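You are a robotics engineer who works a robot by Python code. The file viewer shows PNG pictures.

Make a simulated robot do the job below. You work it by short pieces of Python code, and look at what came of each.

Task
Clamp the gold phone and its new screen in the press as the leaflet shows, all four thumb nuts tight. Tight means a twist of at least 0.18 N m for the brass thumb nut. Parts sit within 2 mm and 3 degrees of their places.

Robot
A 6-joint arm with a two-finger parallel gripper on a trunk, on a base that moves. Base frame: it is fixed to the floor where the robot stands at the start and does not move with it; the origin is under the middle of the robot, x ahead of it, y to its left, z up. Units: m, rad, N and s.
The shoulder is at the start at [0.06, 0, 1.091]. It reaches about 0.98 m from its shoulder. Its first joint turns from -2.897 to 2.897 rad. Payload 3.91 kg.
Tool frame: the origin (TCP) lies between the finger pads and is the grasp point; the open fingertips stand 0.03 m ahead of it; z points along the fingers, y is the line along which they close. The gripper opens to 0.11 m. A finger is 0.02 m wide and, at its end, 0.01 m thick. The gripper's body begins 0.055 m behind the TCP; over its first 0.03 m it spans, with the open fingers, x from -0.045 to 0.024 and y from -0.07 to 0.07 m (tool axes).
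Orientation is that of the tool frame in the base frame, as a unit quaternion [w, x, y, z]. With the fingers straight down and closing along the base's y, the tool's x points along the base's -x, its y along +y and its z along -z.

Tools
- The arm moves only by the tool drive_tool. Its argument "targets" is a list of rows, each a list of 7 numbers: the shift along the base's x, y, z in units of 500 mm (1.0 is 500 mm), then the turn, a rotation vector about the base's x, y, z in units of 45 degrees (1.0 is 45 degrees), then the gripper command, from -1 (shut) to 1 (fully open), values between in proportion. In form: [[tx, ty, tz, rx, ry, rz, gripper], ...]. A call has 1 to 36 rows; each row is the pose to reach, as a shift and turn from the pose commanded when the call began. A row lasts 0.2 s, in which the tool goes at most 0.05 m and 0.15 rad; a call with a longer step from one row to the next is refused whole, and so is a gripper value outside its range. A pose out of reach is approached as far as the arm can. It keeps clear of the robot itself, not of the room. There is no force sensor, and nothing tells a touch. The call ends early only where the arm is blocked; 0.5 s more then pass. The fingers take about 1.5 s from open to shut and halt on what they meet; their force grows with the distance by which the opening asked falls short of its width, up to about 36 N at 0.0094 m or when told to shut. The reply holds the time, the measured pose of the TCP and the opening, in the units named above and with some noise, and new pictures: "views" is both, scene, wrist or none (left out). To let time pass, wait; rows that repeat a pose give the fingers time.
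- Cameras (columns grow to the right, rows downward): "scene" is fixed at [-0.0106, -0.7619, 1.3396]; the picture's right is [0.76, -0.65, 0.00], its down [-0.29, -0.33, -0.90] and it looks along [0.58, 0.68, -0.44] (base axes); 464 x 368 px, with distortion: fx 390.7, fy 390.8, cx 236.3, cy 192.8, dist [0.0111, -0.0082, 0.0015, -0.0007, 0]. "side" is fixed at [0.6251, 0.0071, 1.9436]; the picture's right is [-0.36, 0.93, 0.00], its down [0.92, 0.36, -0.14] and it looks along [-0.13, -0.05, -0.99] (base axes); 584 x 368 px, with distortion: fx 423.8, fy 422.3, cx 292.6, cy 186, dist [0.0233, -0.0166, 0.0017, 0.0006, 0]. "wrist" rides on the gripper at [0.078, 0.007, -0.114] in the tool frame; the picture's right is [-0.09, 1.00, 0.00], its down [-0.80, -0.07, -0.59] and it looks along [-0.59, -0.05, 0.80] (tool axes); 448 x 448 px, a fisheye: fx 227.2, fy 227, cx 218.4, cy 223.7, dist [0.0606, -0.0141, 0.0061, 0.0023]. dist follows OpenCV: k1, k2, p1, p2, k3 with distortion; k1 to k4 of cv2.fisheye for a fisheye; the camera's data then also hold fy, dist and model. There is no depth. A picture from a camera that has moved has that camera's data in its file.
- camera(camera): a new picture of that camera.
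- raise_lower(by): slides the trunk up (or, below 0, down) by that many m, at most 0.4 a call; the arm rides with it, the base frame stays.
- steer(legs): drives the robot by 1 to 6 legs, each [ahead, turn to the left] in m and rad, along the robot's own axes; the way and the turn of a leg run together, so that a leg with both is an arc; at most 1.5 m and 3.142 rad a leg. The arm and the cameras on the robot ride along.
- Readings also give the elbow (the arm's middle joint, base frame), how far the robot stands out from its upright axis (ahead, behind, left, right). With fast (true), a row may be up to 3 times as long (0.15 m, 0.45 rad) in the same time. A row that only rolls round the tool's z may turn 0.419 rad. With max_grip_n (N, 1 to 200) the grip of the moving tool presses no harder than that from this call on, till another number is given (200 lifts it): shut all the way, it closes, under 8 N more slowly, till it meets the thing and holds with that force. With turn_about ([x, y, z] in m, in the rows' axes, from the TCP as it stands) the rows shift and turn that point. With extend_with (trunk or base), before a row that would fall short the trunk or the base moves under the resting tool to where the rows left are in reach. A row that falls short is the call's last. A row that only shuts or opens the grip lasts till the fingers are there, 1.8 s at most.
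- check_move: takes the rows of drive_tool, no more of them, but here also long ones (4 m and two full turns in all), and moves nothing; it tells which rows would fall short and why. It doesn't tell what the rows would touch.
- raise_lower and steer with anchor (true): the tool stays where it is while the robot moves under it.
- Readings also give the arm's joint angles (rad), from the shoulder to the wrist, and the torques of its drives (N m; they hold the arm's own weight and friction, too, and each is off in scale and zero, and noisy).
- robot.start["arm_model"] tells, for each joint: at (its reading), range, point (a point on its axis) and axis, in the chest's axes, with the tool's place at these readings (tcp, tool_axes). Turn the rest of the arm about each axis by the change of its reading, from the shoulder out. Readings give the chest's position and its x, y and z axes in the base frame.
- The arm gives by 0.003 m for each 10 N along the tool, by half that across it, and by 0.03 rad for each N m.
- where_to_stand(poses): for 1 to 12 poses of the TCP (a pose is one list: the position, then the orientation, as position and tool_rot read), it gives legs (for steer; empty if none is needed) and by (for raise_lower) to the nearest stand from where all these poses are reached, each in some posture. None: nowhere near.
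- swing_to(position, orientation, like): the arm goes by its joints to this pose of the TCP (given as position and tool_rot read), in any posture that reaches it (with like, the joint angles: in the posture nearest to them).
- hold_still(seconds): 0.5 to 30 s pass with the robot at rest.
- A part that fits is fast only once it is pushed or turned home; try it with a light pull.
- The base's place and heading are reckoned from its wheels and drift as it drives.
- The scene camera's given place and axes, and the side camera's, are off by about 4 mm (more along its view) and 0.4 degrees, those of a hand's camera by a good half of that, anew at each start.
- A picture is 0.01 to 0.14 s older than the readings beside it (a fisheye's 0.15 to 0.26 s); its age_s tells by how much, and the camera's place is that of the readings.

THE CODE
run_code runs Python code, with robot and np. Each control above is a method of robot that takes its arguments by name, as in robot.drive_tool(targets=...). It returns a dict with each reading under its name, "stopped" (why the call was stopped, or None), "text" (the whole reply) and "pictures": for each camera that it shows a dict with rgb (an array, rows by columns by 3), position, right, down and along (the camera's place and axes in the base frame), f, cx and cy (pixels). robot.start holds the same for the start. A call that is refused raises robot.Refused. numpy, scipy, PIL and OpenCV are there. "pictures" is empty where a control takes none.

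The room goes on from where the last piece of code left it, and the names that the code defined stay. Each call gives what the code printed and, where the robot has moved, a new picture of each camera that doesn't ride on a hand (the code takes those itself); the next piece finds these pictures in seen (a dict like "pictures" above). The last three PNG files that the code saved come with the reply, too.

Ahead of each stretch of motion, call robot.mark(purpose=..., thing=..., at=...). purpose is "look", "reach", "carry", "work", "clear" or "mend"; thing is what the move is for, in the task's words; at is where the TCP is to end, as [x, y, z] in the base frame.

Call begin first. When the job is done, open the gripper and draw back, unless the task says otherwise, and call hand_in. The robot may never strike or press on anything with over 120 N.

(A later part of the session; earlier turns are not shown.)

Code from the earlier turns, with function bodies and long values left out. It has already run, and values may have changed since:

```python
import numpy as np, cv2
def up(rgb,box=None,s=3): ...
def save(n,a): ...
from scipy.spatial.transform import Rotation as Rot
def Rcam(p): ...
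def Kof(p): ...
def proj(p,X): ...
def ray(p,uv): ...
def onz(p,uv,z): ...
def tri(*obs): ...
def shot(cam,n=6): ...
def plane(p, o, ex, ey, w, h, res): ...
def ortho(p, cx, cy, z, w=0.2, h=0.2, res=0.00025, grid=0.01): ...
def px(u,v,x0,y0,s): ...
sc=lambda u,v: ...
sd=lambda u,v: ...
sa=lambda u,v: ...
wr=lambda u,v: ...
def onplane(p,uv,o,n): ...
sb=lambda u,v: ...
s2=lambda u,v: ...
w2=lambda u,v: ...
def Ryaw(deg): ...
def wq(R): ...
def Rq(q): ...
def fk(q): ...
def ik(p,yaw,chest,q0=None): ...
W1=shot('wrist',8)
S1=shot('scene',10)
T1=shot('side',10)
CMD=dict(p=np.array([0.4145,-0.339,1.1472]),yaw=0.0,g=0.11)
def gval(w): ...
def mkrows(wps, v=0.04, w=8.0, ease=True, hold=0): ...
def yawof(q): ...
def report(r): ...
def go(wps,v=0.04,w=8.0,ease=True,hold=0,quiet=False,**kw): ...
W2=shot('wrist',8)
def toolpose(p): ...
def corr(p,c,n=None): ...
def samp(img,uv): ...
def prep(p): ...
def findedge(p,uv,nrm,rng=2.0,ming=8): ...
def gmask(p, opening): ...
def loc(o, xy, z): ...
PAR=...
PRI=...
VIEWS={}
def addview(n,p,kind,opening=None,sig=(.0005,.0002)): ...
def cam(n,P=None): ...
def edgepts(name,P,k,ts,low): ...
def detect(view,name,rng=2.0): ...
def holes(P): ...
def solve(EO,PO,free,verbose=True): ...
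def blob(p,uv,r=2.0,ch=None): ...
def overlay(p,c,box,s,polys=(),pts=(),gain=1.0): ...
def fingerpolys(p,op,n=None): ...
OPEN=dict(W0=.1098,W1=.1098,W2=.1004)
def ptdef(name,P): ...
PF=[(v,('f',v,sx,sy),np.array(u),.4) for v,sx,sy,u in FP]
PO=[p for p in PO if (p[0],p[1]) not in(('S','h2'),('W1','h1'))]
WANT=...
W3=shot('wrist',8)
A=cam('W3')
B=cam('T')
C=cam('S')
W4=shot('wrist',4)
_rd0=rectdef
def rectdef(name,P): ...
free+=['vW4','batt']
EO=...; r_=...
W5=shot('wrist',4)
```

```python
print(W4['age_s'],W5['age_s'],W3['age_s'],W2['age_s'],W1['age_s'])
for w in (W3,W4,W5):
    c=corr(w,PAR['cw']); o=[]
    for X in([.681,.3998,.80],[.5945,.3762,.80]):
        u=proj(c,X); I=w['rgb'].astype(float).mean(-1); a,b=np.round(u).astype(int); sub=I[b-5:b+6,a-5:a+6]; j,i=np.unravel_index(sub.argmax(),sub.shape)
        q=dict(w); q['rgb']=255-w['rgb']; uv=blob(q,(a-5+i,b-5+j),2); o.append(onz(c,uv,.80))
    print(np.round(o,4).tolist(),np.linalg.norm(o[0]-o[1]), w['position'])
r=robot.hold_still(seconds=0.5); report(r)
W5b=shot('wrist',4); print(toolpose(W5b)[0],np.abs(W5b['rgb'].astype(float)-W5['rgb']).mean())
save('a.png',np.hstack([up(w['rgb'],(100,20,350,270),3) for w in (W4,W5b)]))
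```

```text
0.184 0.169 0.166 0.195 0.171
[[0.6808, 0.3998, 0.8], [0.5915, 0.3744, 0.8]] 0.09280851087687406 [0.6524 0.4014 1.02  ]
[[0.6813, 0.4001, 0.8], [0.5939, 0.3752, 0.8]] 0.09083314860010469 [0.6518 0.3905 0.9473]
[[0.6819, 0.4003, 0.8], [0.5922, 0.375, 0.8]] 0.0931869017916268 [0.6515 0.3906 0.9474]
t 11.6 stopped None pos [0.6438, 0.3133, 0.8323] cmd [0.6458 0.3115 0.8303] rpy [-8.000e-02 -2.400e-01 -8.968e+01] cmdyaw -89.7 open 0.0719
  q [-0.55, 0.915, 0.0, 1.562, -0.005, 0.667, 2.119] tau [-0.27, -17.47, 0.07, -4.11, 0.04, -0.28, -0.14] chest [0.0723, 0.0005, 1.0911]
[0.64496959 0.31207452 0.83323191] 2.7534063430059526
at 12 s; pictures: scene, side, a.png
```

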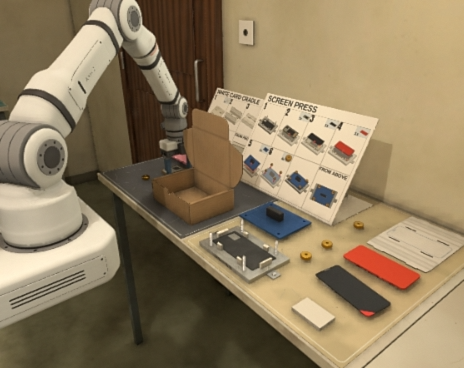

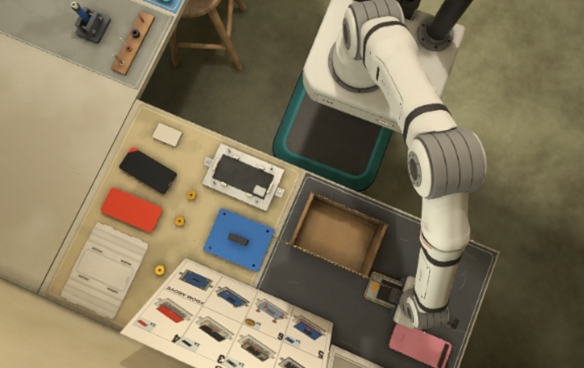

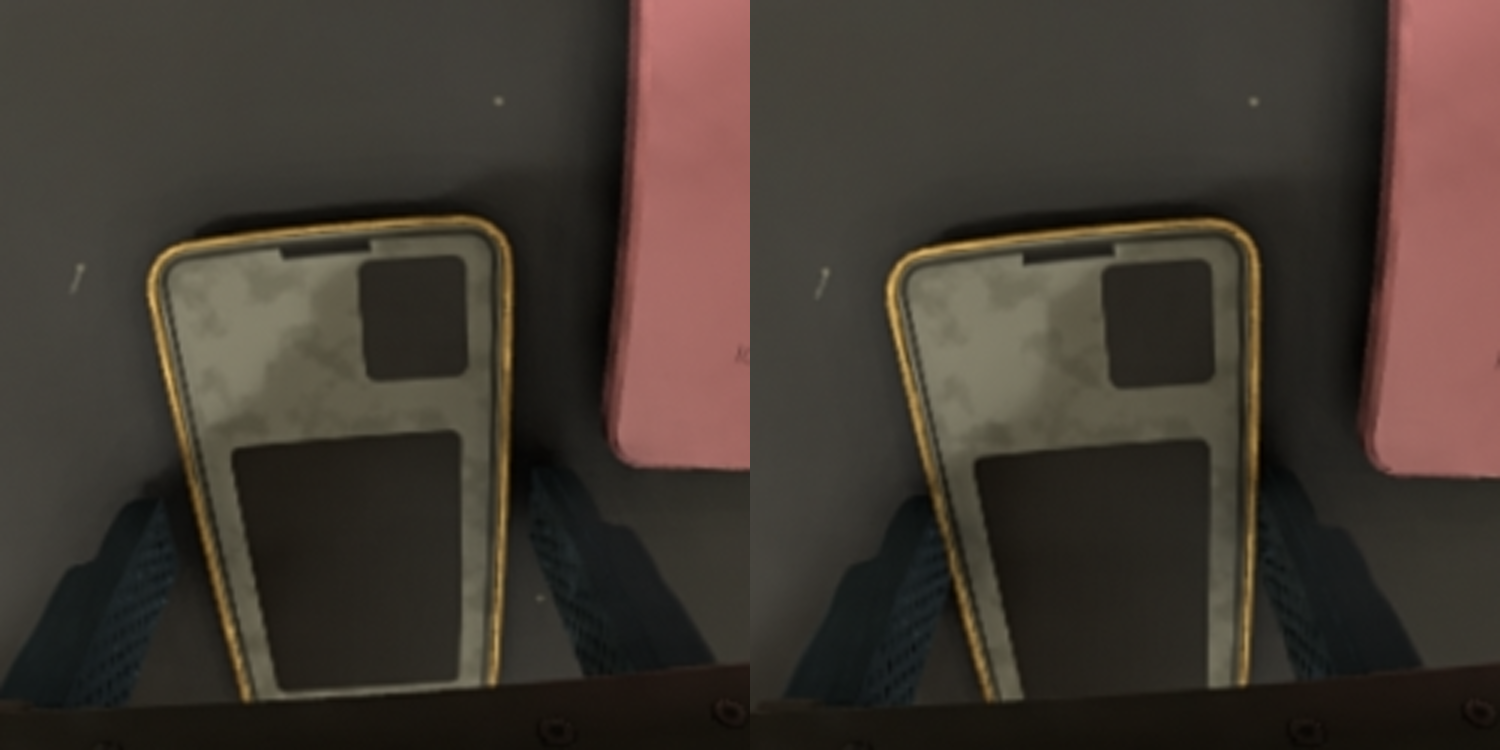

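```python
addview('W5',W5b,'cw',.072)
for v,d in dict(W1=[.003,.0003,.0003],W2=[.002,.004,.004],W3=[.004,.001,.003],W4=[.0004,.0004,.005]).items():
    PRI['v'+v]=(np.zeros(6),np.r_[[.001]*3,d])
PRI['vW2'][1][2]=.03
def bright(w,c,X,rr=5):
    u=proj(c,X); I=w['rgb'].astype(float).mean(-1); a,b=np.round(u).astype(int); sub=I[b-rr:b+rr+1,a-rr:a+rr+1]; j,i=np.unravel_index(sub.argmax(),sub.shape)
    q=dict(w); q['rgb']=255-w['rgb']; return blob(q,(a-rr+i,b-rr+j),2)
PAR['dot']=np.array([.681,.3998,.80])
for v in('W3','W4','W5','T'): PO.append((v,'dot',bright(VIEWS[v]['p'],cam(v),PAR['dot'],2),.2))
free=[k for k in free]+['dot','vW5']
for rng in(2,1.5):
    EO=sum([detect(v,n,rng) for v,ns in WANT.items() for n in ns.split()],[])
    r_=solve(EO,PO+PF,free,rng==1.5)
```

```text
cw [ 1.5 -5.2  0.2  0.9 -0.3  3.2] +- [1.9 1.9 1.3 0.4 0.4 0.9]
cs [-1.6  1.8 -3.4  1.   5.4  3.8] +- [2.2 1.8 1.9 2.  2.1 2.1]
ct [ 3.3 -2.3  2.9 -1.9  0.7  5.3] +- [2.7 2.5 1.4 3.  3.1 1.7]
plate [ 660.4 -131.1   -8.8  813.2  120.   155.2   96.4  123.8] +- [0.7 0.7 2.2 1.5 0.5 0.6 0.3 0.3]
n1 [ 596.8 -295.1  811.5] +- [1.  0.8 1.6]
n2 [ 672.3 -296.5  811.1] +- [1.  0.8 1.6]
n3 [ 808.1 -293.3  811.3] +- [1.2 1.  1.8]
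vW0 [ 0.1  0.   0.  -0.1 -0.   0.1] +- [0.9 0.9 0.9 0.8 0.6 0.7]
vW1 [-0.2  0.  -0.2 -2.1  0.   0. ] +- [0.9 0.9 0.9 1.  0.3 0.3]
vW2 [-0.   0.1  1.1 -0.5  1.  -1.1] +- [1.  1.  1.7 0.8 0.8 0.8]
press [ 500.4 -184.2  -33.3  809.9  121.3  188.3] +- [0.7 0.7 2.1 1.4 0.4 0.5]
mat [  2.3  72.2 152.1] +- [0.3 0.3 0.4]
block [ 467.3 -423.3  -32.4  807.2   43.7   69.6] +- [1.  0.9 6.6 1.5 0.5 0.4]
screen [ 578.3 -430.4 -167.2  808.3   67.3  147.9] +- [1.  0.9 3.7 1.5 0.3 0.5]
pad [ 690.4 -427.4  -23.3  811.4   71.2  150.4] +- [1.1 1.  5.  1.5 0.4 0.5]
fing [29.8  9.   0.3] +- [0.5 0.1 0.3]
vW3 [-0.  -0.  -0.3  1.2  0.5 -0.4] +- [1.  1.  0.9 0.4 0.4 1.5]
n4 [538.6 354.4 812.3] +- [0.8 0.6 2. ]
vW4 [0.  0.1 0.2 0.1 0.  2.6] +- [1.  1.  0.9 0.3 0.3 1.5]
batt [646.2 294.2   5.1 807.3  51.6  75.5] +- [0.3 0.5 3.  1.9 0.2 0.3]
dot [681.7 400.1 801.6] +- [0.6 0.5 2.6]
vW5 [ 0. -0.  0. -0. -0. -0.] +- [0.5 0.5 0.5 0.2 0.2 0.2]
at 12 s; pictures: none, as the robot has not moved
```

```python
def settle_shot(n=6):
    r=robot.hold_still(seconds=0.5); w=shot('wrist',n); t,R=toolpose(w)
    print('tool',t.round(4),'rpy',(Rot.from_matrix(R)*Ryaw(CMD['yaw']).inv()).as_rotvec(degrees=True).round(2),'read',r['position'],'open',r['opening'],'tau',r['joint torques'])
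    w['opening']=r['opening']; return w
robot.mark(purpose='carry',thing='gold phone',at=[0.501,-0.173,0.845])
wp=[([0.6455,0.316,0.85],None,None),([0.63,0.352,0.89],None,None),([0.55,0.345,0.93],None,None),([0.503,0.22,0.95],-90,None),([0.497,0.0,0.95],-91,None),([0.5005,-0.155,0.92],-91.8,None),([0.5012,-0.1735,0.878],-91.85,None)]
v=[.015,.03,.04,.045,.045,.04,.02]
rows,Q=mkrows(wp,v); print(len(rows),robot.check_move(targets=rows)['text'])
r=go(wp,v)
W6=settle_shot(); S6=shot('scene',8)
save('a.png',up(W6['rgb'],(60,0,420,270),4)); save('b.png',up(S6['rgb'],(190,190,310,290),9))
```

```text
23 every row is in reach
t 16.8 stopped None pos [0.4989, -0.1727, 0.8783] cmd [ 0.5012 -0.1735  0.878 ] rpy [  0.17  -0.32 -91.78] cmdyaw -91.85 open 0.0003
  q [0.443, 0.536, 0.0, 2.241, -0.009, 0.361, 1.164] tau [-0.75, -12.76, 0.11, -2.69, -0.04, -0.24, -0.1] chest [0.0725, 0.0006, 1.0911]
tool [ 0.4992 -0.1743  0.8784] rpy [-0.13 -0.08  0.16] read [0.4988, -0.1726, 0.8783] open 0.0003 tau [-0.4, -13.26, 0.11, -2.92, 0.05, -0.19, -0.13]
at 17 s; pictures: scene, side, a.png, b.png
```

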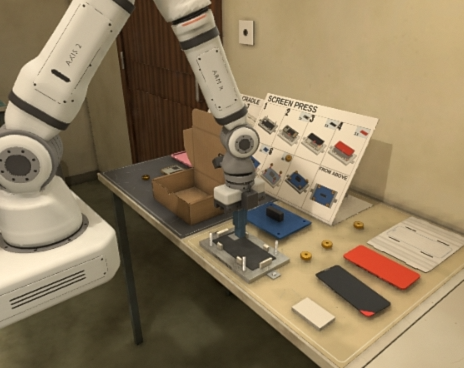

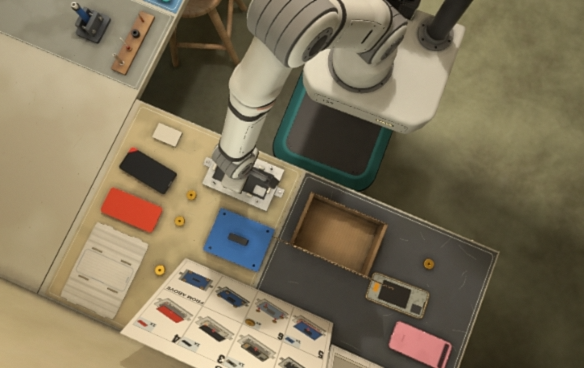

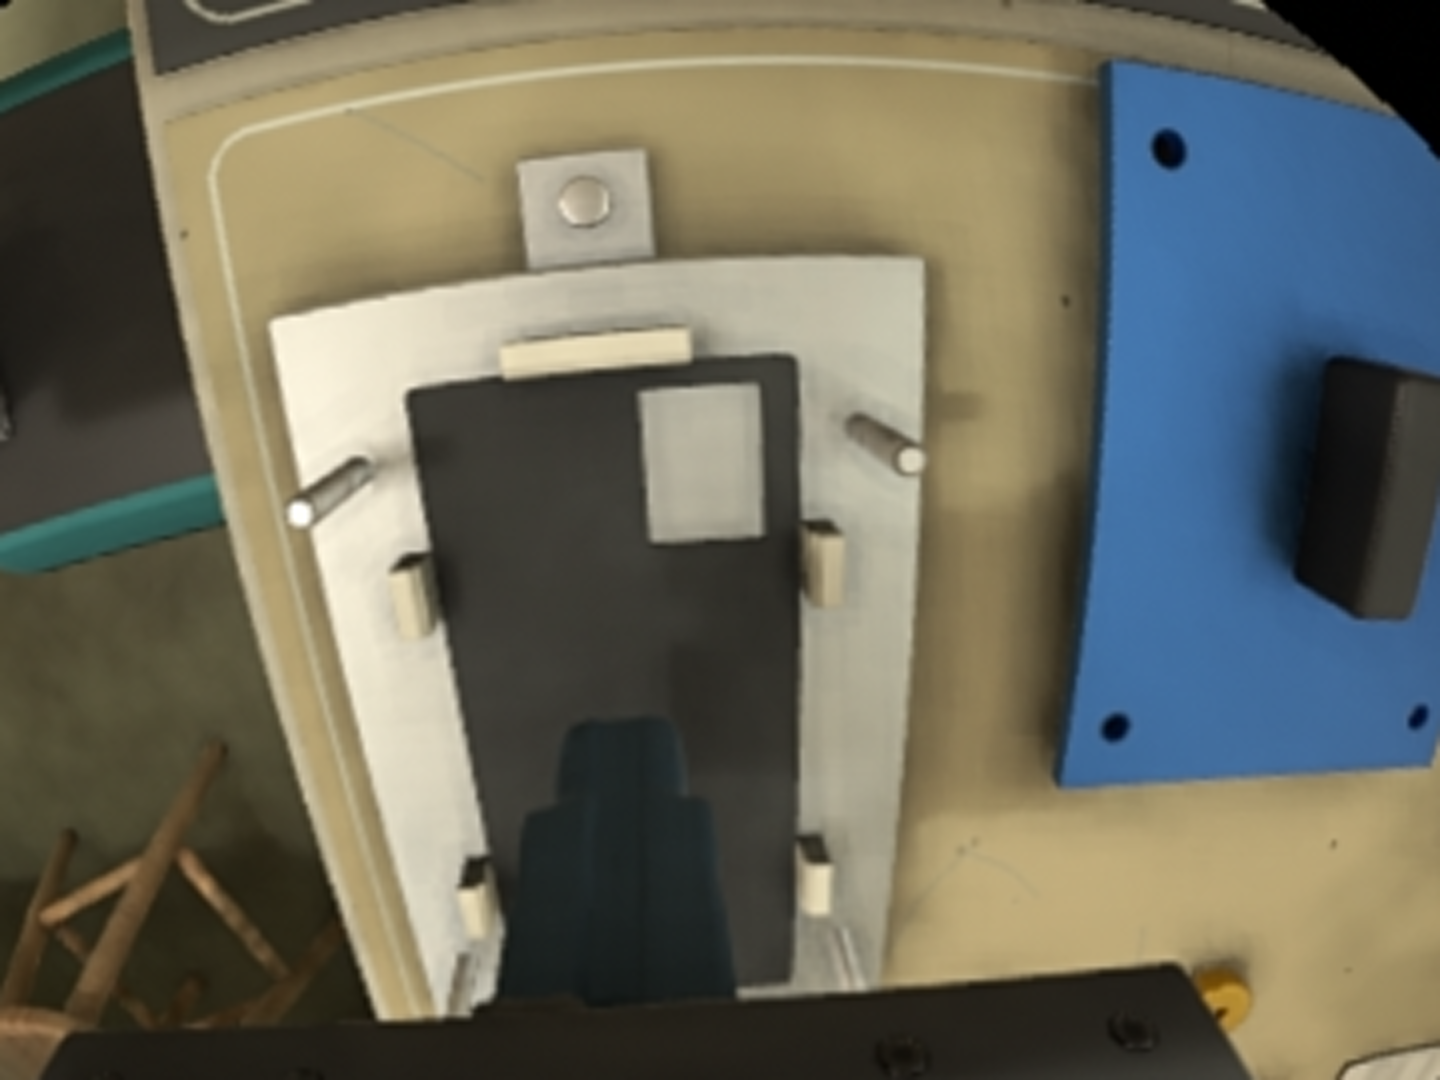

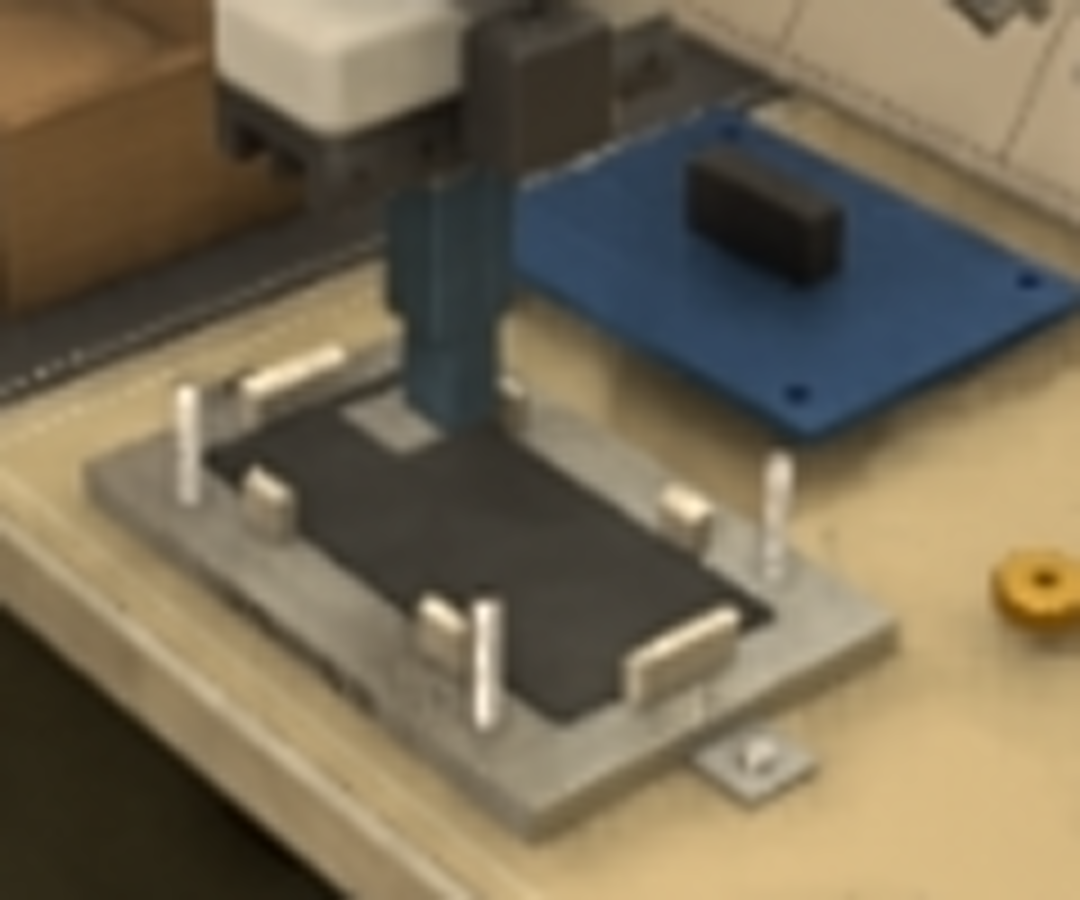

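```python
T6=shot('side',10)
addview('W6',W6,'cw',.0003); OPEN['W6']=.0003
w6=lambda u,v:px(u,v,60,0,4)
for n,u in dict(h0=(1114,727),h1=(1169,148),h3=(1418,717)).items(): PO.append(('W6',n,blob(W6,w6(*u),5,2),.2))
free+=['vW6']; WANT['W6']='press mat'
for rng in(4,2,1.5):
    EO=sum([detect(v,n,rng) for v,ns in WANT.items() for n in ns.split()],[])
    r_=solve(EO,PO+PF,free,rng==1.5)
for e,d in zip(EO,r_):
    if abs(np.median(d))>.25: print(e[:3],len(d),np.median(d).round(2),d.std().round(2))
print([(p[0],p[1],x.round(1)) for p,x in zip(PO+PF,r_[len(EO):]) if abs(x).max()>.3])
save('a.png',np.vstack([ortho(corr(t,PAR['ct']),.646,.31,.807,.26,.13,.00025,.01) for t in(T1,T6)]))
c=cam('W6'); t,R=toolpose(W6)
save('b.png',overlay(W6,c,(170,160,260,260),10,fingerpolys(W6,.0003),gain=1.5))
save('c.png',overlay(S6,corr(S6,PAR['cs']),(220,195,260,250),18,fingerpolys(W6,.0003),gain=1.5))
```

```text
cw [ 1.7 -5.  -0.4  0.9 -0.3  2.8] +- [1.5 1.4 1.1 0.3 0.4 0.9]
cs [-1.2  0.5 -4.1 -0.5  4.2  4.4] +- [2.  1.7 1.7 1.7 2.1 1.6]
ct [ 3.5 -5.2  1.4 -5.5 -0.7  4.4] +- [2.6 2.  0.9 2.4 3.  1.5]
plate [ 659.4 -131.9  -10.8  814.6  119.9  155.1   96.3  123.5] +- [0.3 0.5 1.6 0.9 0.5 0.5 0.2 0.3]
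n1 [ 595.5 -295.5  813.1] +- [0.7 0.6 1.2]
n2 [ 670.8 -297.   812.7] +- [0.6 0.6 1.1]
n3 [ 806.4 -294.   812.9] +- [0.8 0.7 1.3]
vW0 [ 0.1 -0.1  0.2 -0.4 -0.1  0.1] +- [0.9 0.9 0.9 0.7 0.6 0.7]
vW1 [-0.2  0.3  0.3 -2.7 -0.   0.1] +- [0.8 0.9 0.8 0.8 0.3 0.3]
vW2 [-0.1 -0.1  2.2 -1.3  0.3 -0.3] +- [1.  0.9 1.1 0.4 0.4 0.4]
press [ 499.5 -184.6  -34.4  811.7  121.1  187.9] +- [0.2 0.4 1.5 0.9 0.3 0.4]
mat [  2.2  72.3 151.9] +- [0.3 0.2 0.3]
block [ 466.  -423.2  -33.9  809.    43.7   69.4] +- [0.4 0.5 6.5 1.  0.4 0.3]
screen [ 576.9 -430.4 -168.7  810.    67.1  147.6] +- [0.5 0.6 3.6 1.  0.3 0.4]
pad [ 688.8 -427.6  -24.6  813.    71.1  150. ] +- [0.6 0.6 5.  1.  0.4 0.4]
fing [29.8  9.   0.4] +- [0.5 0.1 0.3]
vW3 [-0.1 -0.  -0.3  1.2  0.5 -0.5] +- [1.  1.  0.9 0.4 0.4 1.5]
n4 [538.4 354.6 812.1] +- [0.7 0.6 2. ]
vW4 [ 0.   0.1  0.2  0.1 -0.   2.3] +- [1.  1.  0.9 0.3 0.3 1.5]
batt [646.2 294.    4.4 806.7  51.8  75.8] +- [0.3 0.5 2.9 1.8 0.2 0.3]
dot [682.  400.3 800.6] +- [0.5 0.5 2.5]
vW5 [ 0.1 -0.   0.  -0.  -0.1 -0. ] +- [0.5 0.5 0.5 0.2 0.2 0.2]
vW6 [-0.1  0.1 -0.1  0.1  0.1 -0. ] +- [0.5 0.5 0.5 0.2 0.2 0.2]
('S', 'pad', 1) 32 0.64 0.12
('T', 'screen', 2) 11 0.29 0.29
('W1', 'pad', 1) 31 -0.35 0.54
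('W1', 'pad', 2) 12 -0.28 0.16
('W6', 'mat', 1) 9 -0.25 0.15
[('W1', 'h3', array([ 0.2, -0.3])), ('S', 'n4', array([0. , 0.4])), ('W1', ('f', 'W1', -1, -1), array([0.2, 0.4])), ('W1', ('f', 'W1', -1, 1), array([-0.3,  0.3])), ('W2', ('f', 'W2', 1, 1), array([-0.2, -0.4])), ('W2', ('f', 'W2', -1, 1), array([ 0. , -0.3]))]
at 17 s; pictures: a.png, b.png, c.png
```

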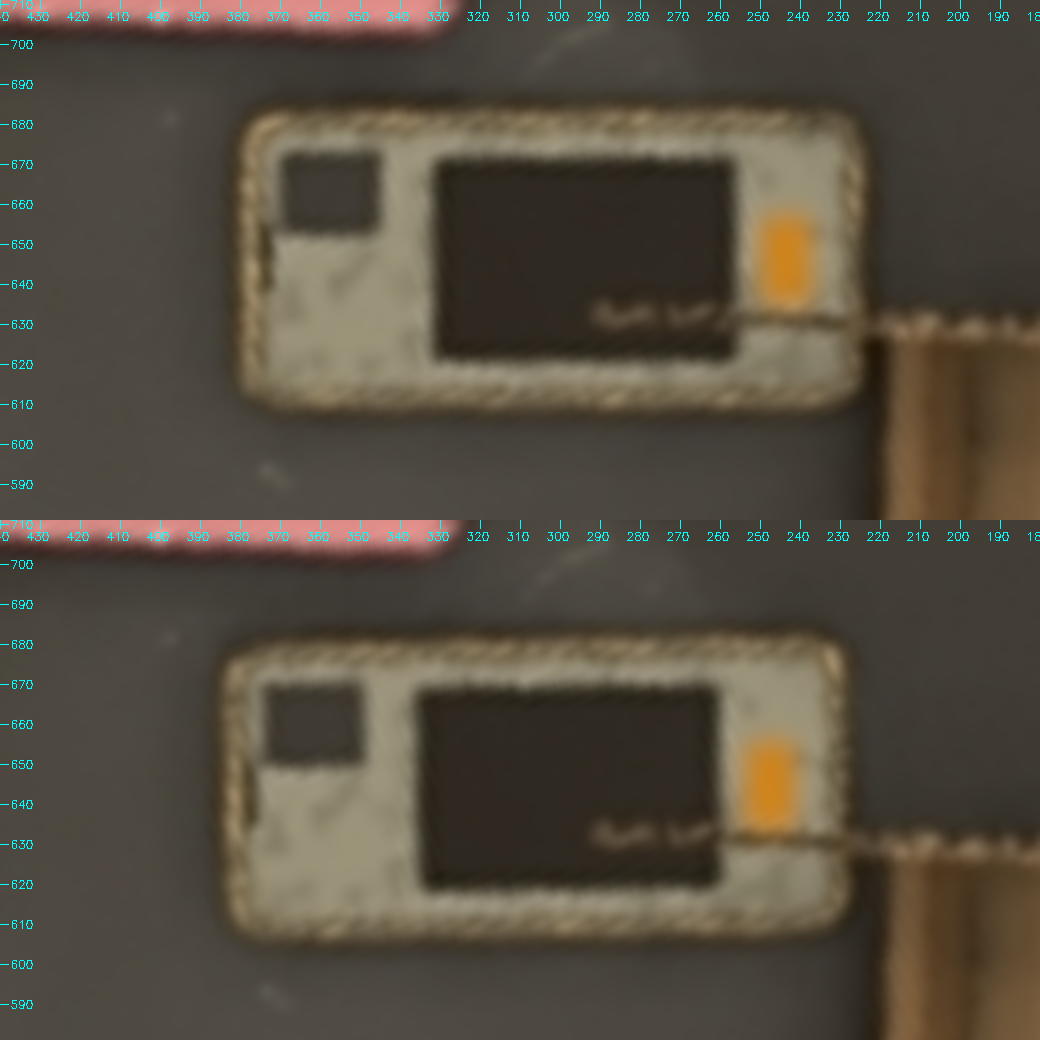

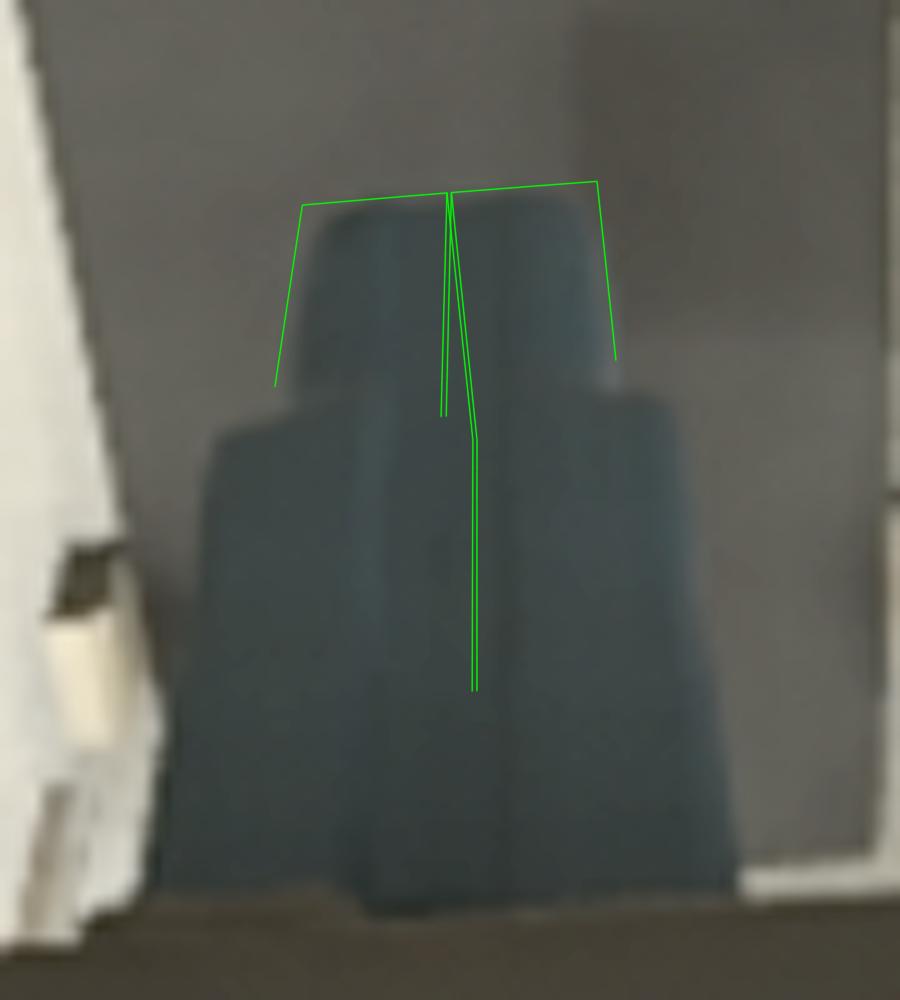

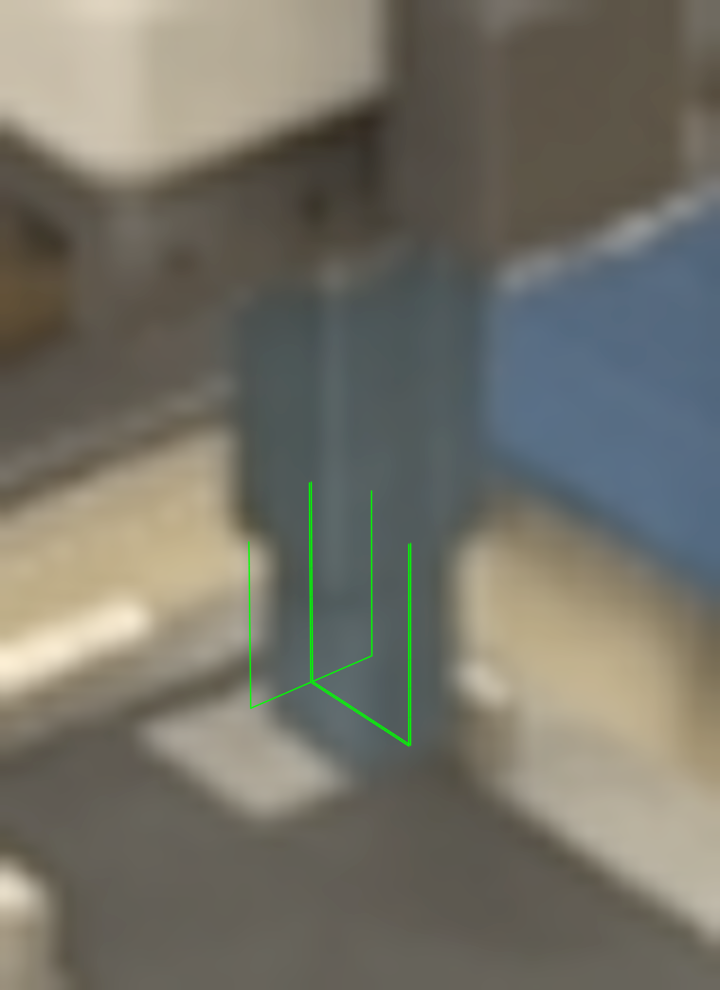

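```python
for a,b in [((1066,300),(912,237)),((184,233),(483,181)),((1333,843),(1081,537))]:
    print(tri((cam('W6'),blob(W6,w6(*a),2)),(cam('W2'),blob(W2,px(*b,0,0,3),1.6))))
def profile(c,p0,p1,dirv,z,rng=.008,step=.0001):
    s=np.arange(-rng,rng,step); t=np.linspace(0,1,60)
    X=np.array(p0)+t[:,None,None]*(np.array(p1)-p0)+s[None,:,None]*np.array(dirv); X=np.concatenate([X,np.full(X.shape[:2]+(1,),z)],-1)
    return s,samp(prep(c),proj(c,X)).mean(0)
def ridge(c,p0,p1,dirv,z,ch=2,rng=.004):
    s,I=profile(c,p0,p1,dirv,z,rng); I=I[:,ch]; w=np.clip(I-(I.max()+np.median(I))/2,0,None); return round(1000*(w*s).sum()/w.sum(),2)
for z in(.798,.800,.802,.804):
    print(z,'front line',{v:ridge(cam(v),[.434,-.08],[.4315,-.15],[1,0],z) for v in('S','T','W2','W6')},
      'left line',{v:ridge(cam(v),[.47,-.0505],[.57,-.0535],[0,1],z) for v in('S','T','W1','W6')},
      'dark mat line',{v:ridge(cam(v),[.451,.28],[.455,.40],[1,0],z) for v in('S','T','W3')})
save('a.png',np.vstack([ortho(cam(v),.645,.31,.8075,.2,.1,.0002,.01) for v in('W5','S')]))
save('b.png',overlay(W5b,cam('W5'),(130,150,320,240),7,fingerpolys(W5b,.0719),gain=2.2))
```

```text
(array([ 0.59908023, -0.10062827,  0.79585048]), [array([0.  , 0.06]), array([-0.  , -0.04])])
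(array([ 0.42535928, -0.06650757,  0.80247156]), [array([ 0.01, -0.12]), array([-0.01,  0.08])])
(array([ 0.70537546, -0.24502352,  0.79897179]), [array([-0.2 ,  0.17]), array([ 0.15, -0.13])])
0.798 front line {'S': np.float64(-0.99), 'T': np.float64(-2.77), 'W2': np.float64(-2.67), 'W6': np.float64(3.7)} left line {'S': np.float64(2.28), 'T': np.float64(-0.06), 'W1': np.float64(1.24), 'W6': np.float64(0.37)} dark mat line {'S': np.float64(-3.33), 'T': np.float64(-3.88), 'W3': np.float64(3.14)}
0.8 front line {'S': np.float64(-2.53), 'T': np.float64(-2.61), 'W2': np.float64(-2.26), 'W6': np.float64(-1.9)} left line {'S': np.float64(-0.5), 'T': np.float64(0.04), 'W1': np.float64(-0.01), 'W6': np.float64(-0.11)} dark mat line {'S': np.float64(-3.61), 'T': np.float64(-3.84), 'W3': np.float64(-3.94)}
0.802 front line {'S': np.float64(-3.21), 'T': np.float64(-2.35), 'W2': np.float64(-1.85), 'W6': np.float64(-1.53)} left line {'S': np.float64(-2.91), 'T': np.float64(0.14), 'W1': np.float64(-1.26), 'W6': np.float64(-0.59)} dark mat line {'S': np.float64(-3.82), 'T': np.float64(-3.8), 'W3': np.float64(-3.54)}
0.804 front line {'S': np.float64(-3.56), 'T': np.float64(-1.99), 'W2': np.float64(-1.44), 'W6': np.float64(-0.71)} left line {'S': np.float64(-3.71), 'T': np.float64(0.24), 'W1': np.float64(-2.5), 'W6': np.float64(-1.08)} dark mat line {'S': np.float64(2.99), 'T': np.float64(-3.75), 'W3': np.float64(-2.11)}
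at 17 s; pictures: a.png, b.png
```

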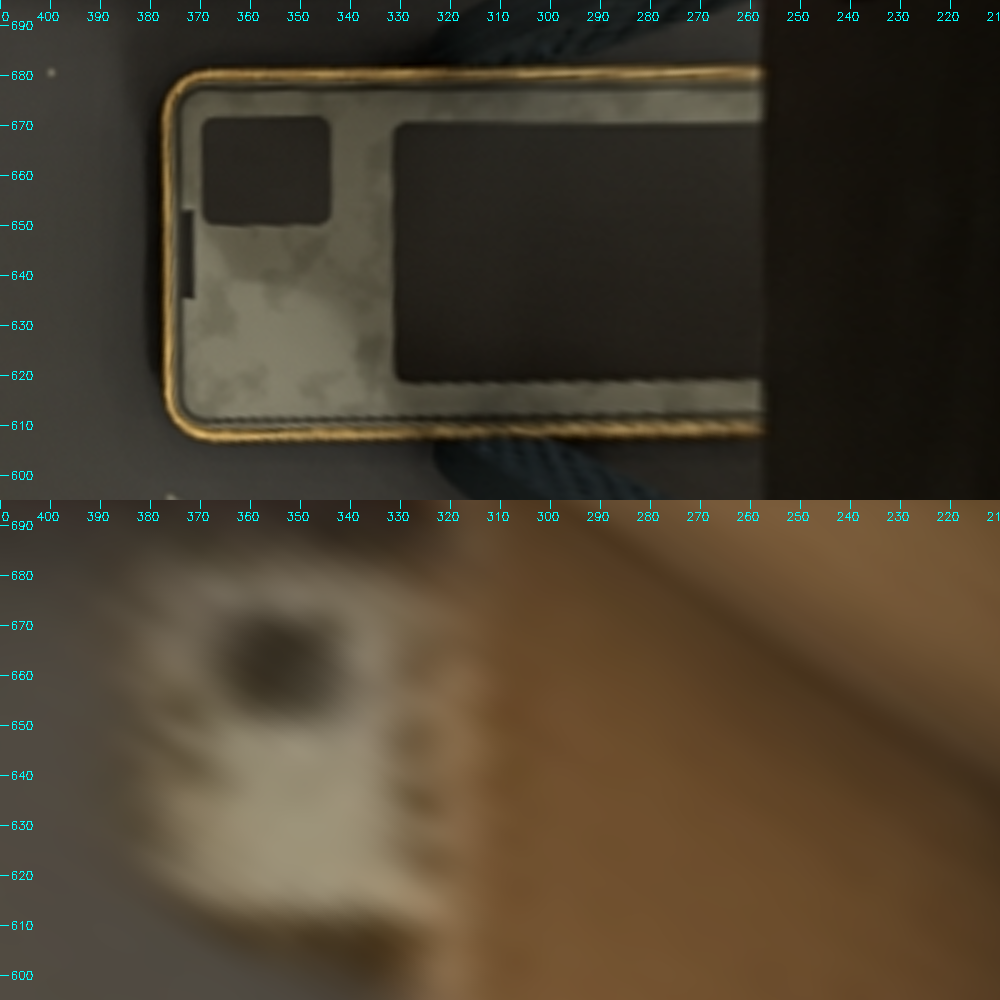

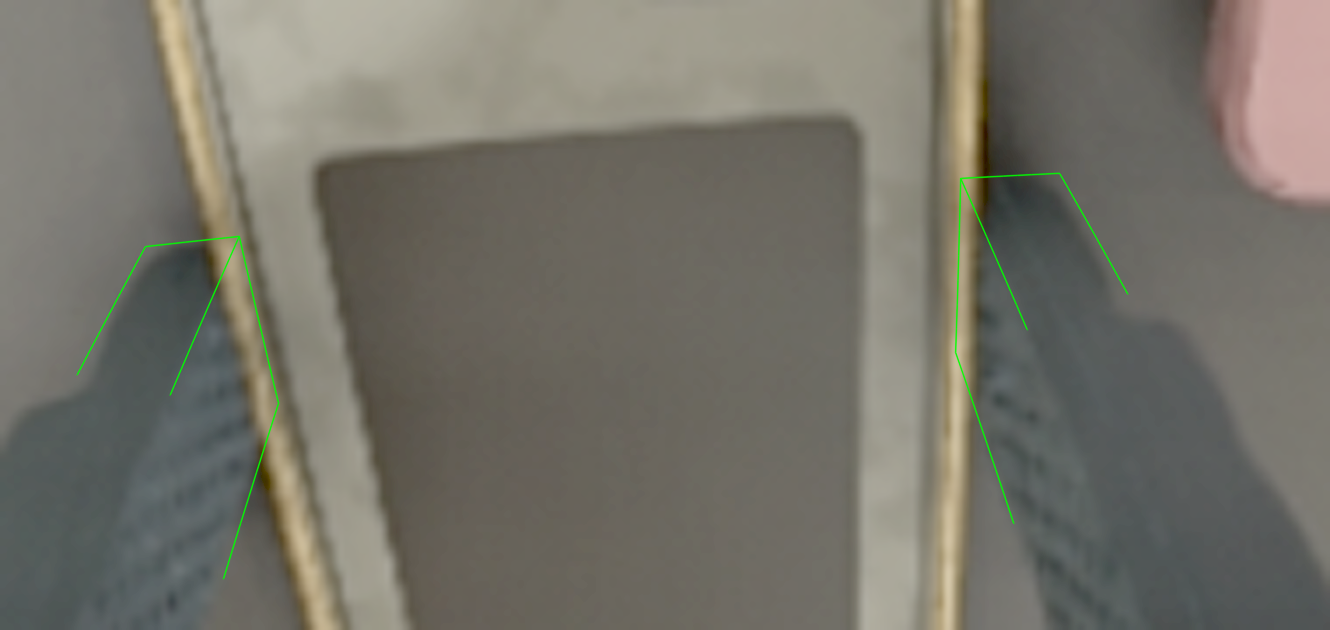

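```python
addview('T6',T6,'ct')
PAR['batt2']=PAR['batt']+[-.002,.004,.01,0,0,0]; PRI['batt2']=(PAR['batt2'].copy(),np.array([.01,.01,.1,1e-5,1e-4,1e-4]))
for rng in(2,1.5): solve(detect('T6','batt2',rng),[],['batt2'],rng==1.5)
PAR['batt1']=PAR['batt'].copy(); PRI['batt1']=(PAR['batt1'].copy(),np.array([.01,.01,.1,1e-5,1e-4,1e-4]))
for rng in(2,1.5): solve(detect('T','batt1',rng),[],['batt1'],rng==1.5)
b=PAR['batt2']; yw=-90+np.degrees(b[2]); print(yw)
px_=b[0]+.0005
robot.mark(purpose='mend',thing='gold phone',at=[px_,0.311,0.830])
wp=[([0.50,-0.155,0.915],None,.02),([0.497,0.0,0.95],-91,.086),([0.503,0.20,0.95],-90,None),([0.555,0.315,0.94],yw,None),([px_,0.314,0.885],None,None),([px_,0.3105,0.85],None,None),([px_,0.3105,0.8288],None,None)]
v=[.025,.045,.045,.045,.04,.025,.01]
r=go(wp,v)
W7=settle_shot(4)
save('a.png',ortho(corr(W7,PAR['cw']),.645,.31,.8075,.2,.11,.0002,.01))
```

```text
batt2 [644.1 298.   13.1 806.7  51.8  75.8] +- [0.2 0.2 9.3 0.  0.1 0.1]
batt1 [6.462e+02 2.940e+02 3.000e-01 8.067e+02 5.180e+01 7.580e+01] +- [0.2 0.2 9.4 0.  0.1 0.1]
-89.248455561693
t 22.2 stopped None pos [0.6418, 0.3099, 0.8326] cmd [0.6446 0.3105 0.8288] rpy [  0.     0.   -89.03] cmdyaw -89.25 open 0.0858
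  q [-0.548, 0.911, 0.0, 1.571, 0.0, 0.66, 2.103] tau [-0.4, -15.61, 0.11, -3.26, 0.15, -0.65, -0.16] chest [0.0739, -0.0002, 1.0901]
tool [0.6421 0.3098 0.8327] rpy [ 0.03 -0.01  0.07] read [0.6418, 0.3099, 0.8326] open 0.0858 tau [-0.56, -15.58, -0.08, -3.31, 0.06, -0.46, -0.14]
at 23 s; pictures: scene, side, a.png
```

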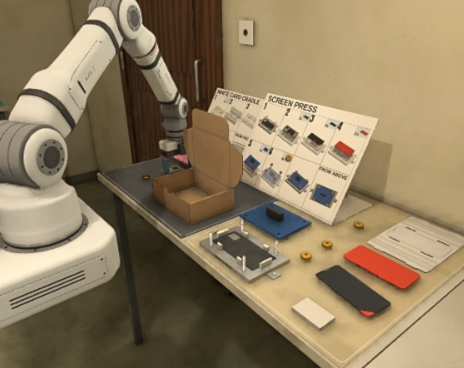

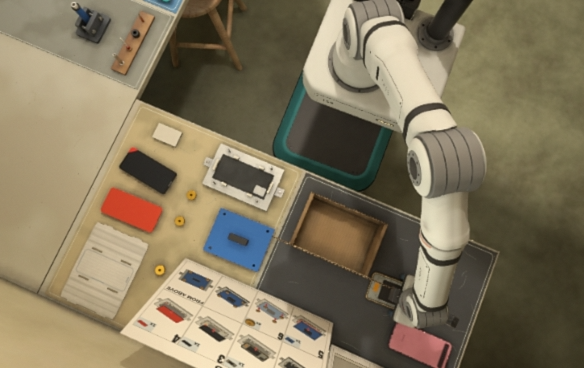

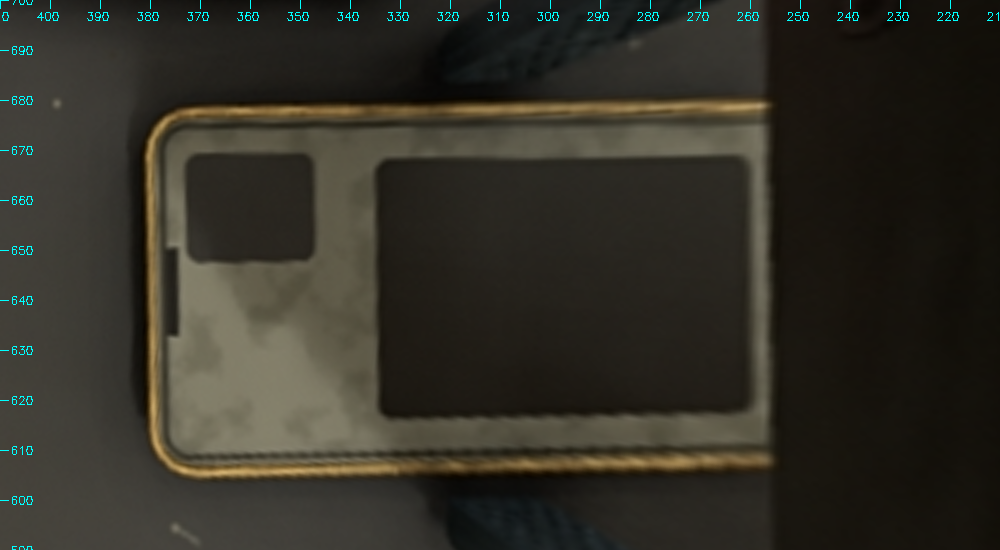

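```python
robot.mark(purpose='mend',thing='gold phone',at=[0.643,0.305,0.845])
r=go([([0.6445,0.3055,0.8325],None,0.080)],v=.003)
r=go([(None,None,0.0)],max_grip_n=34)
W8=shot('wrist',3)
r=go([([0.6445,0.3055,0.845],None,None)],v=.004)
W9=settle_shot(4)
save('a.png',np.hstack([up(w['rgb'],(110,50,340,270),3) for w in (W8,W9)]))
```

```text
t 24.2 stopped None pos [0.6432, 0.3048, 0.8324] cmd [0.6445 0.3055 0.8325] rpy [  0.     0.   -88.95] cmdyaw -89.25 open 0.0837
  q [-0.541, 0.906, 0.0, 1.581, 0.002, 0.654, 2.093] tau [-0.64, -18.49, -0.04, -4.52, 0.07, -0.12, -0.12] chest [0.0741, 0.0009, 1.0913]
t 25.2 stopped None pos [0.6434, 0.3051, 0.8325] cmd [0.6445 0.3055 0.8325] rpy [ -0.16   0.16 -89.43] cmdyaw -89.25 open 0.0718
  q [-0.541, 0.906, 0.0, 1.58, 0.003, 0.656, 2.098] tau [-0.52, -18.29, 0.02, -4.5, -0.13, -0.09, -0.05] chest [0.074, 0.0009, 1.0914]
t 26.5 stopped None pos [0.6427, 0.3052, 0.845] cmd [0.6445 0.3055 0.845 ] rpy [ -0.16   0.   -89.51] cmdyaw -89.25 open 0.0718
  q [-0.539, 0.883, 0.0, 1.583, 0.002, 0.675, 2.1] tau [-0.62, -18.53, 0.06, -4.78, 0.02, -0.11, -0.09] chest [0.0742, 0.001, 1.0914]
tool [0.643  0.306  0.8461] rpy [-0.04  0.14 -0.16] read [0.6426, 0.3053, 0.8449] open 0.0718 tau [-0.3, -18.94, -0.08, -4.61, 0.05, -0.16, -0.13]
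at 27 s; pictures: scene, side, a.png
```

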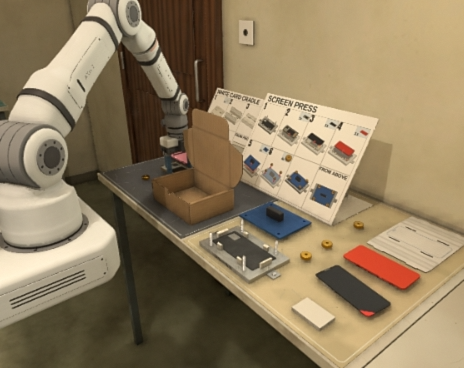

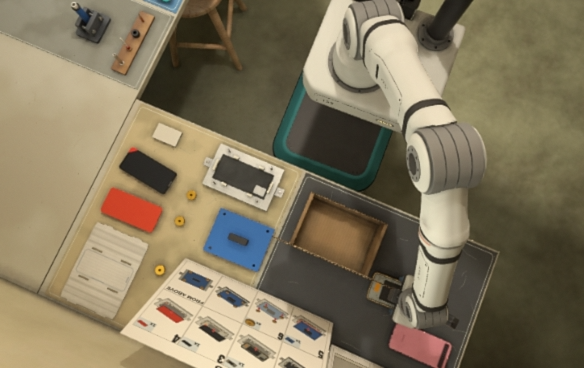

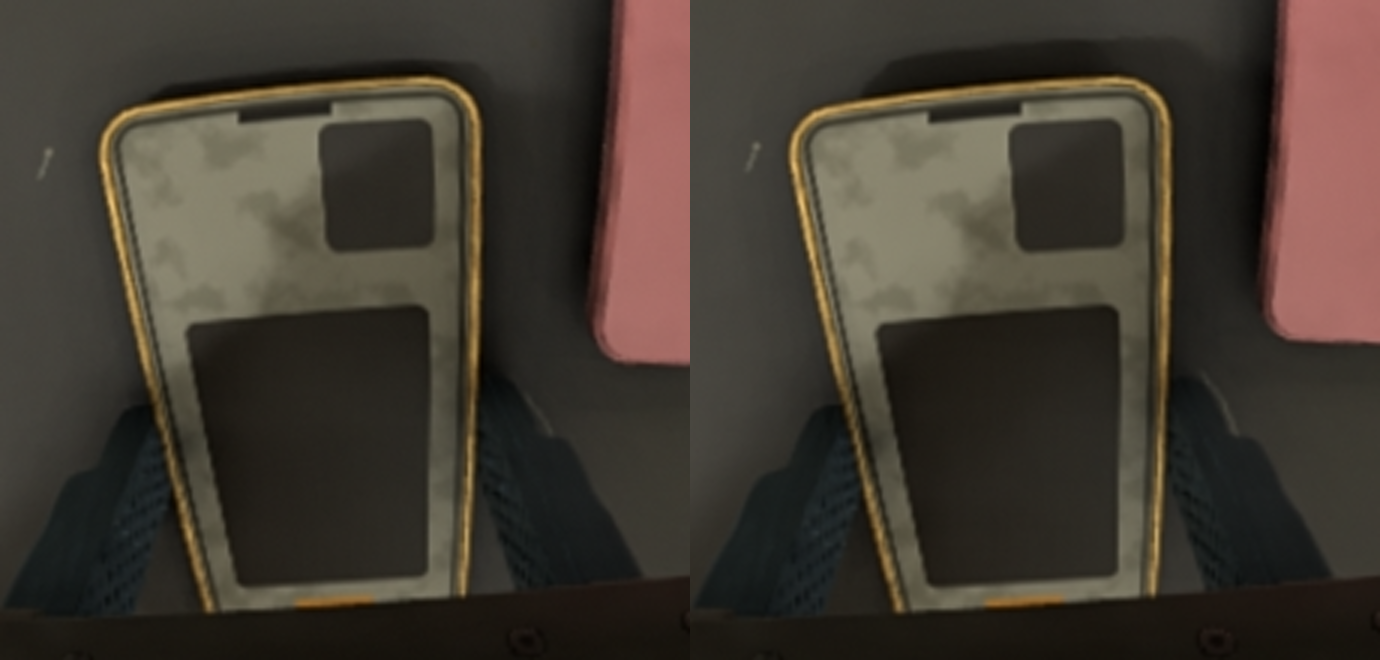

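```python
def shiftof(a,b,box):
    A=a['rgb'][box[1]:box[3],box[0]:box[2]].astype(np.float32).mean(-1); B=b['rgb'][box[1]:box[3],box[0]:box[2]].astype(np.float32).mean(-1)
    M=np.eye(2,3,dtype=np.float32); cc,M=cv2.findTransformECC(A,B,M,cv2.MOTION_TRANSLATION,(3,100,1e-6),None,1); return M[:,2].round(2),round(cc,3)
print(shiftof(W8,W9,(185,82,258,140)),shiftof(W8,W9,(170,145,258,175)),shiftof(W8,W9,(182,225,258,248)))
def toolcam(p):
    # calibrated wrist camera expressed in a level frame at the TCP: x=tool y, y=tool x, z=-tool z (as base axes at yaw -90)
    c=corr(p,PAR['cw']); t,R=toolpose(p); M=Ryaw(-90).as_matrix()@R.T; q=dict(c)
    q.update(position=M@(c['position']-t),right=M@c['right'],down=M@c['down'],along=M@c['along']); return q
tc=toolcam(W9)
def edgeat(c,p0,p1,dirv,z,rng=.002,sign=0):
    s,I=profile(c,p0,p1,dirv,z,rng+.0004); G=np.linalg.norm(I[8:]-I[:-8],axis=1); ss=s[4:-4]
    if sign: G=G*(np.sign((I[8:]-I[:-8]).mean(1))==sign)
    w=np.clip(G-G.max()*.7,0,None); k=G.argmax(); w*=np.abs(ss-ss[k])<.0006; return (w*ss).sum()/w.sum()
for z in(-.021,-.022,-.023,-.025):
    a=[.0365+edgeat(tc,[.0365,y],[.0365,y+.015],[1,0],z,sign=-1) for y in(.045,.02,-.035)]
    b=[-.0365-edgeat(tc,[-.0365,y],[-.0365,y+.015],[-1,0],z,sign=-1) for y in(.045,.02,-.035)]
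    e=.0745+edgeat(tc,[-.02,.0745],[.02,.0745],[0,1],z,sign=-1)
    print(z,np.round(np.subtract(a,b)*1000,2),np.round(np.add(a,b)*500,2),round(e*1000,2))
save('a.png',ortho(tc,0,0,-.022,.2,.11,.0002,.01))
# locator inner faces in the settled view over the press
save('b.png',np.vstack([ortho(cam('W6'),.4995,-.1846,z,.22,.11,.0002,.01) for z in(.814,.829)]))
```

```text
(array([-0.03, -0.01], dtype=float32), 0.999) (array([-0.06, -0.  ], dtype=float32), 0.998) (array([ 0.02, -0.02], dtype=float32), 0.999)
-0.021 [71.2  71.08 70.51] [ 0.09 -0.05 -0.22] 75.53
-0.022 [71.75 71.62 71.02] [ 0.03 -0.11 -0.28] 75.52
-0.023 [72.28 72.15 71.53] [-0.03 -0.16 -0.34] 75.51
-0.025 [73.35 73.22 72.58] [-0.15 -0.28 -0.45] 75.5
at 27 s; pictures: a.png, b.png
```

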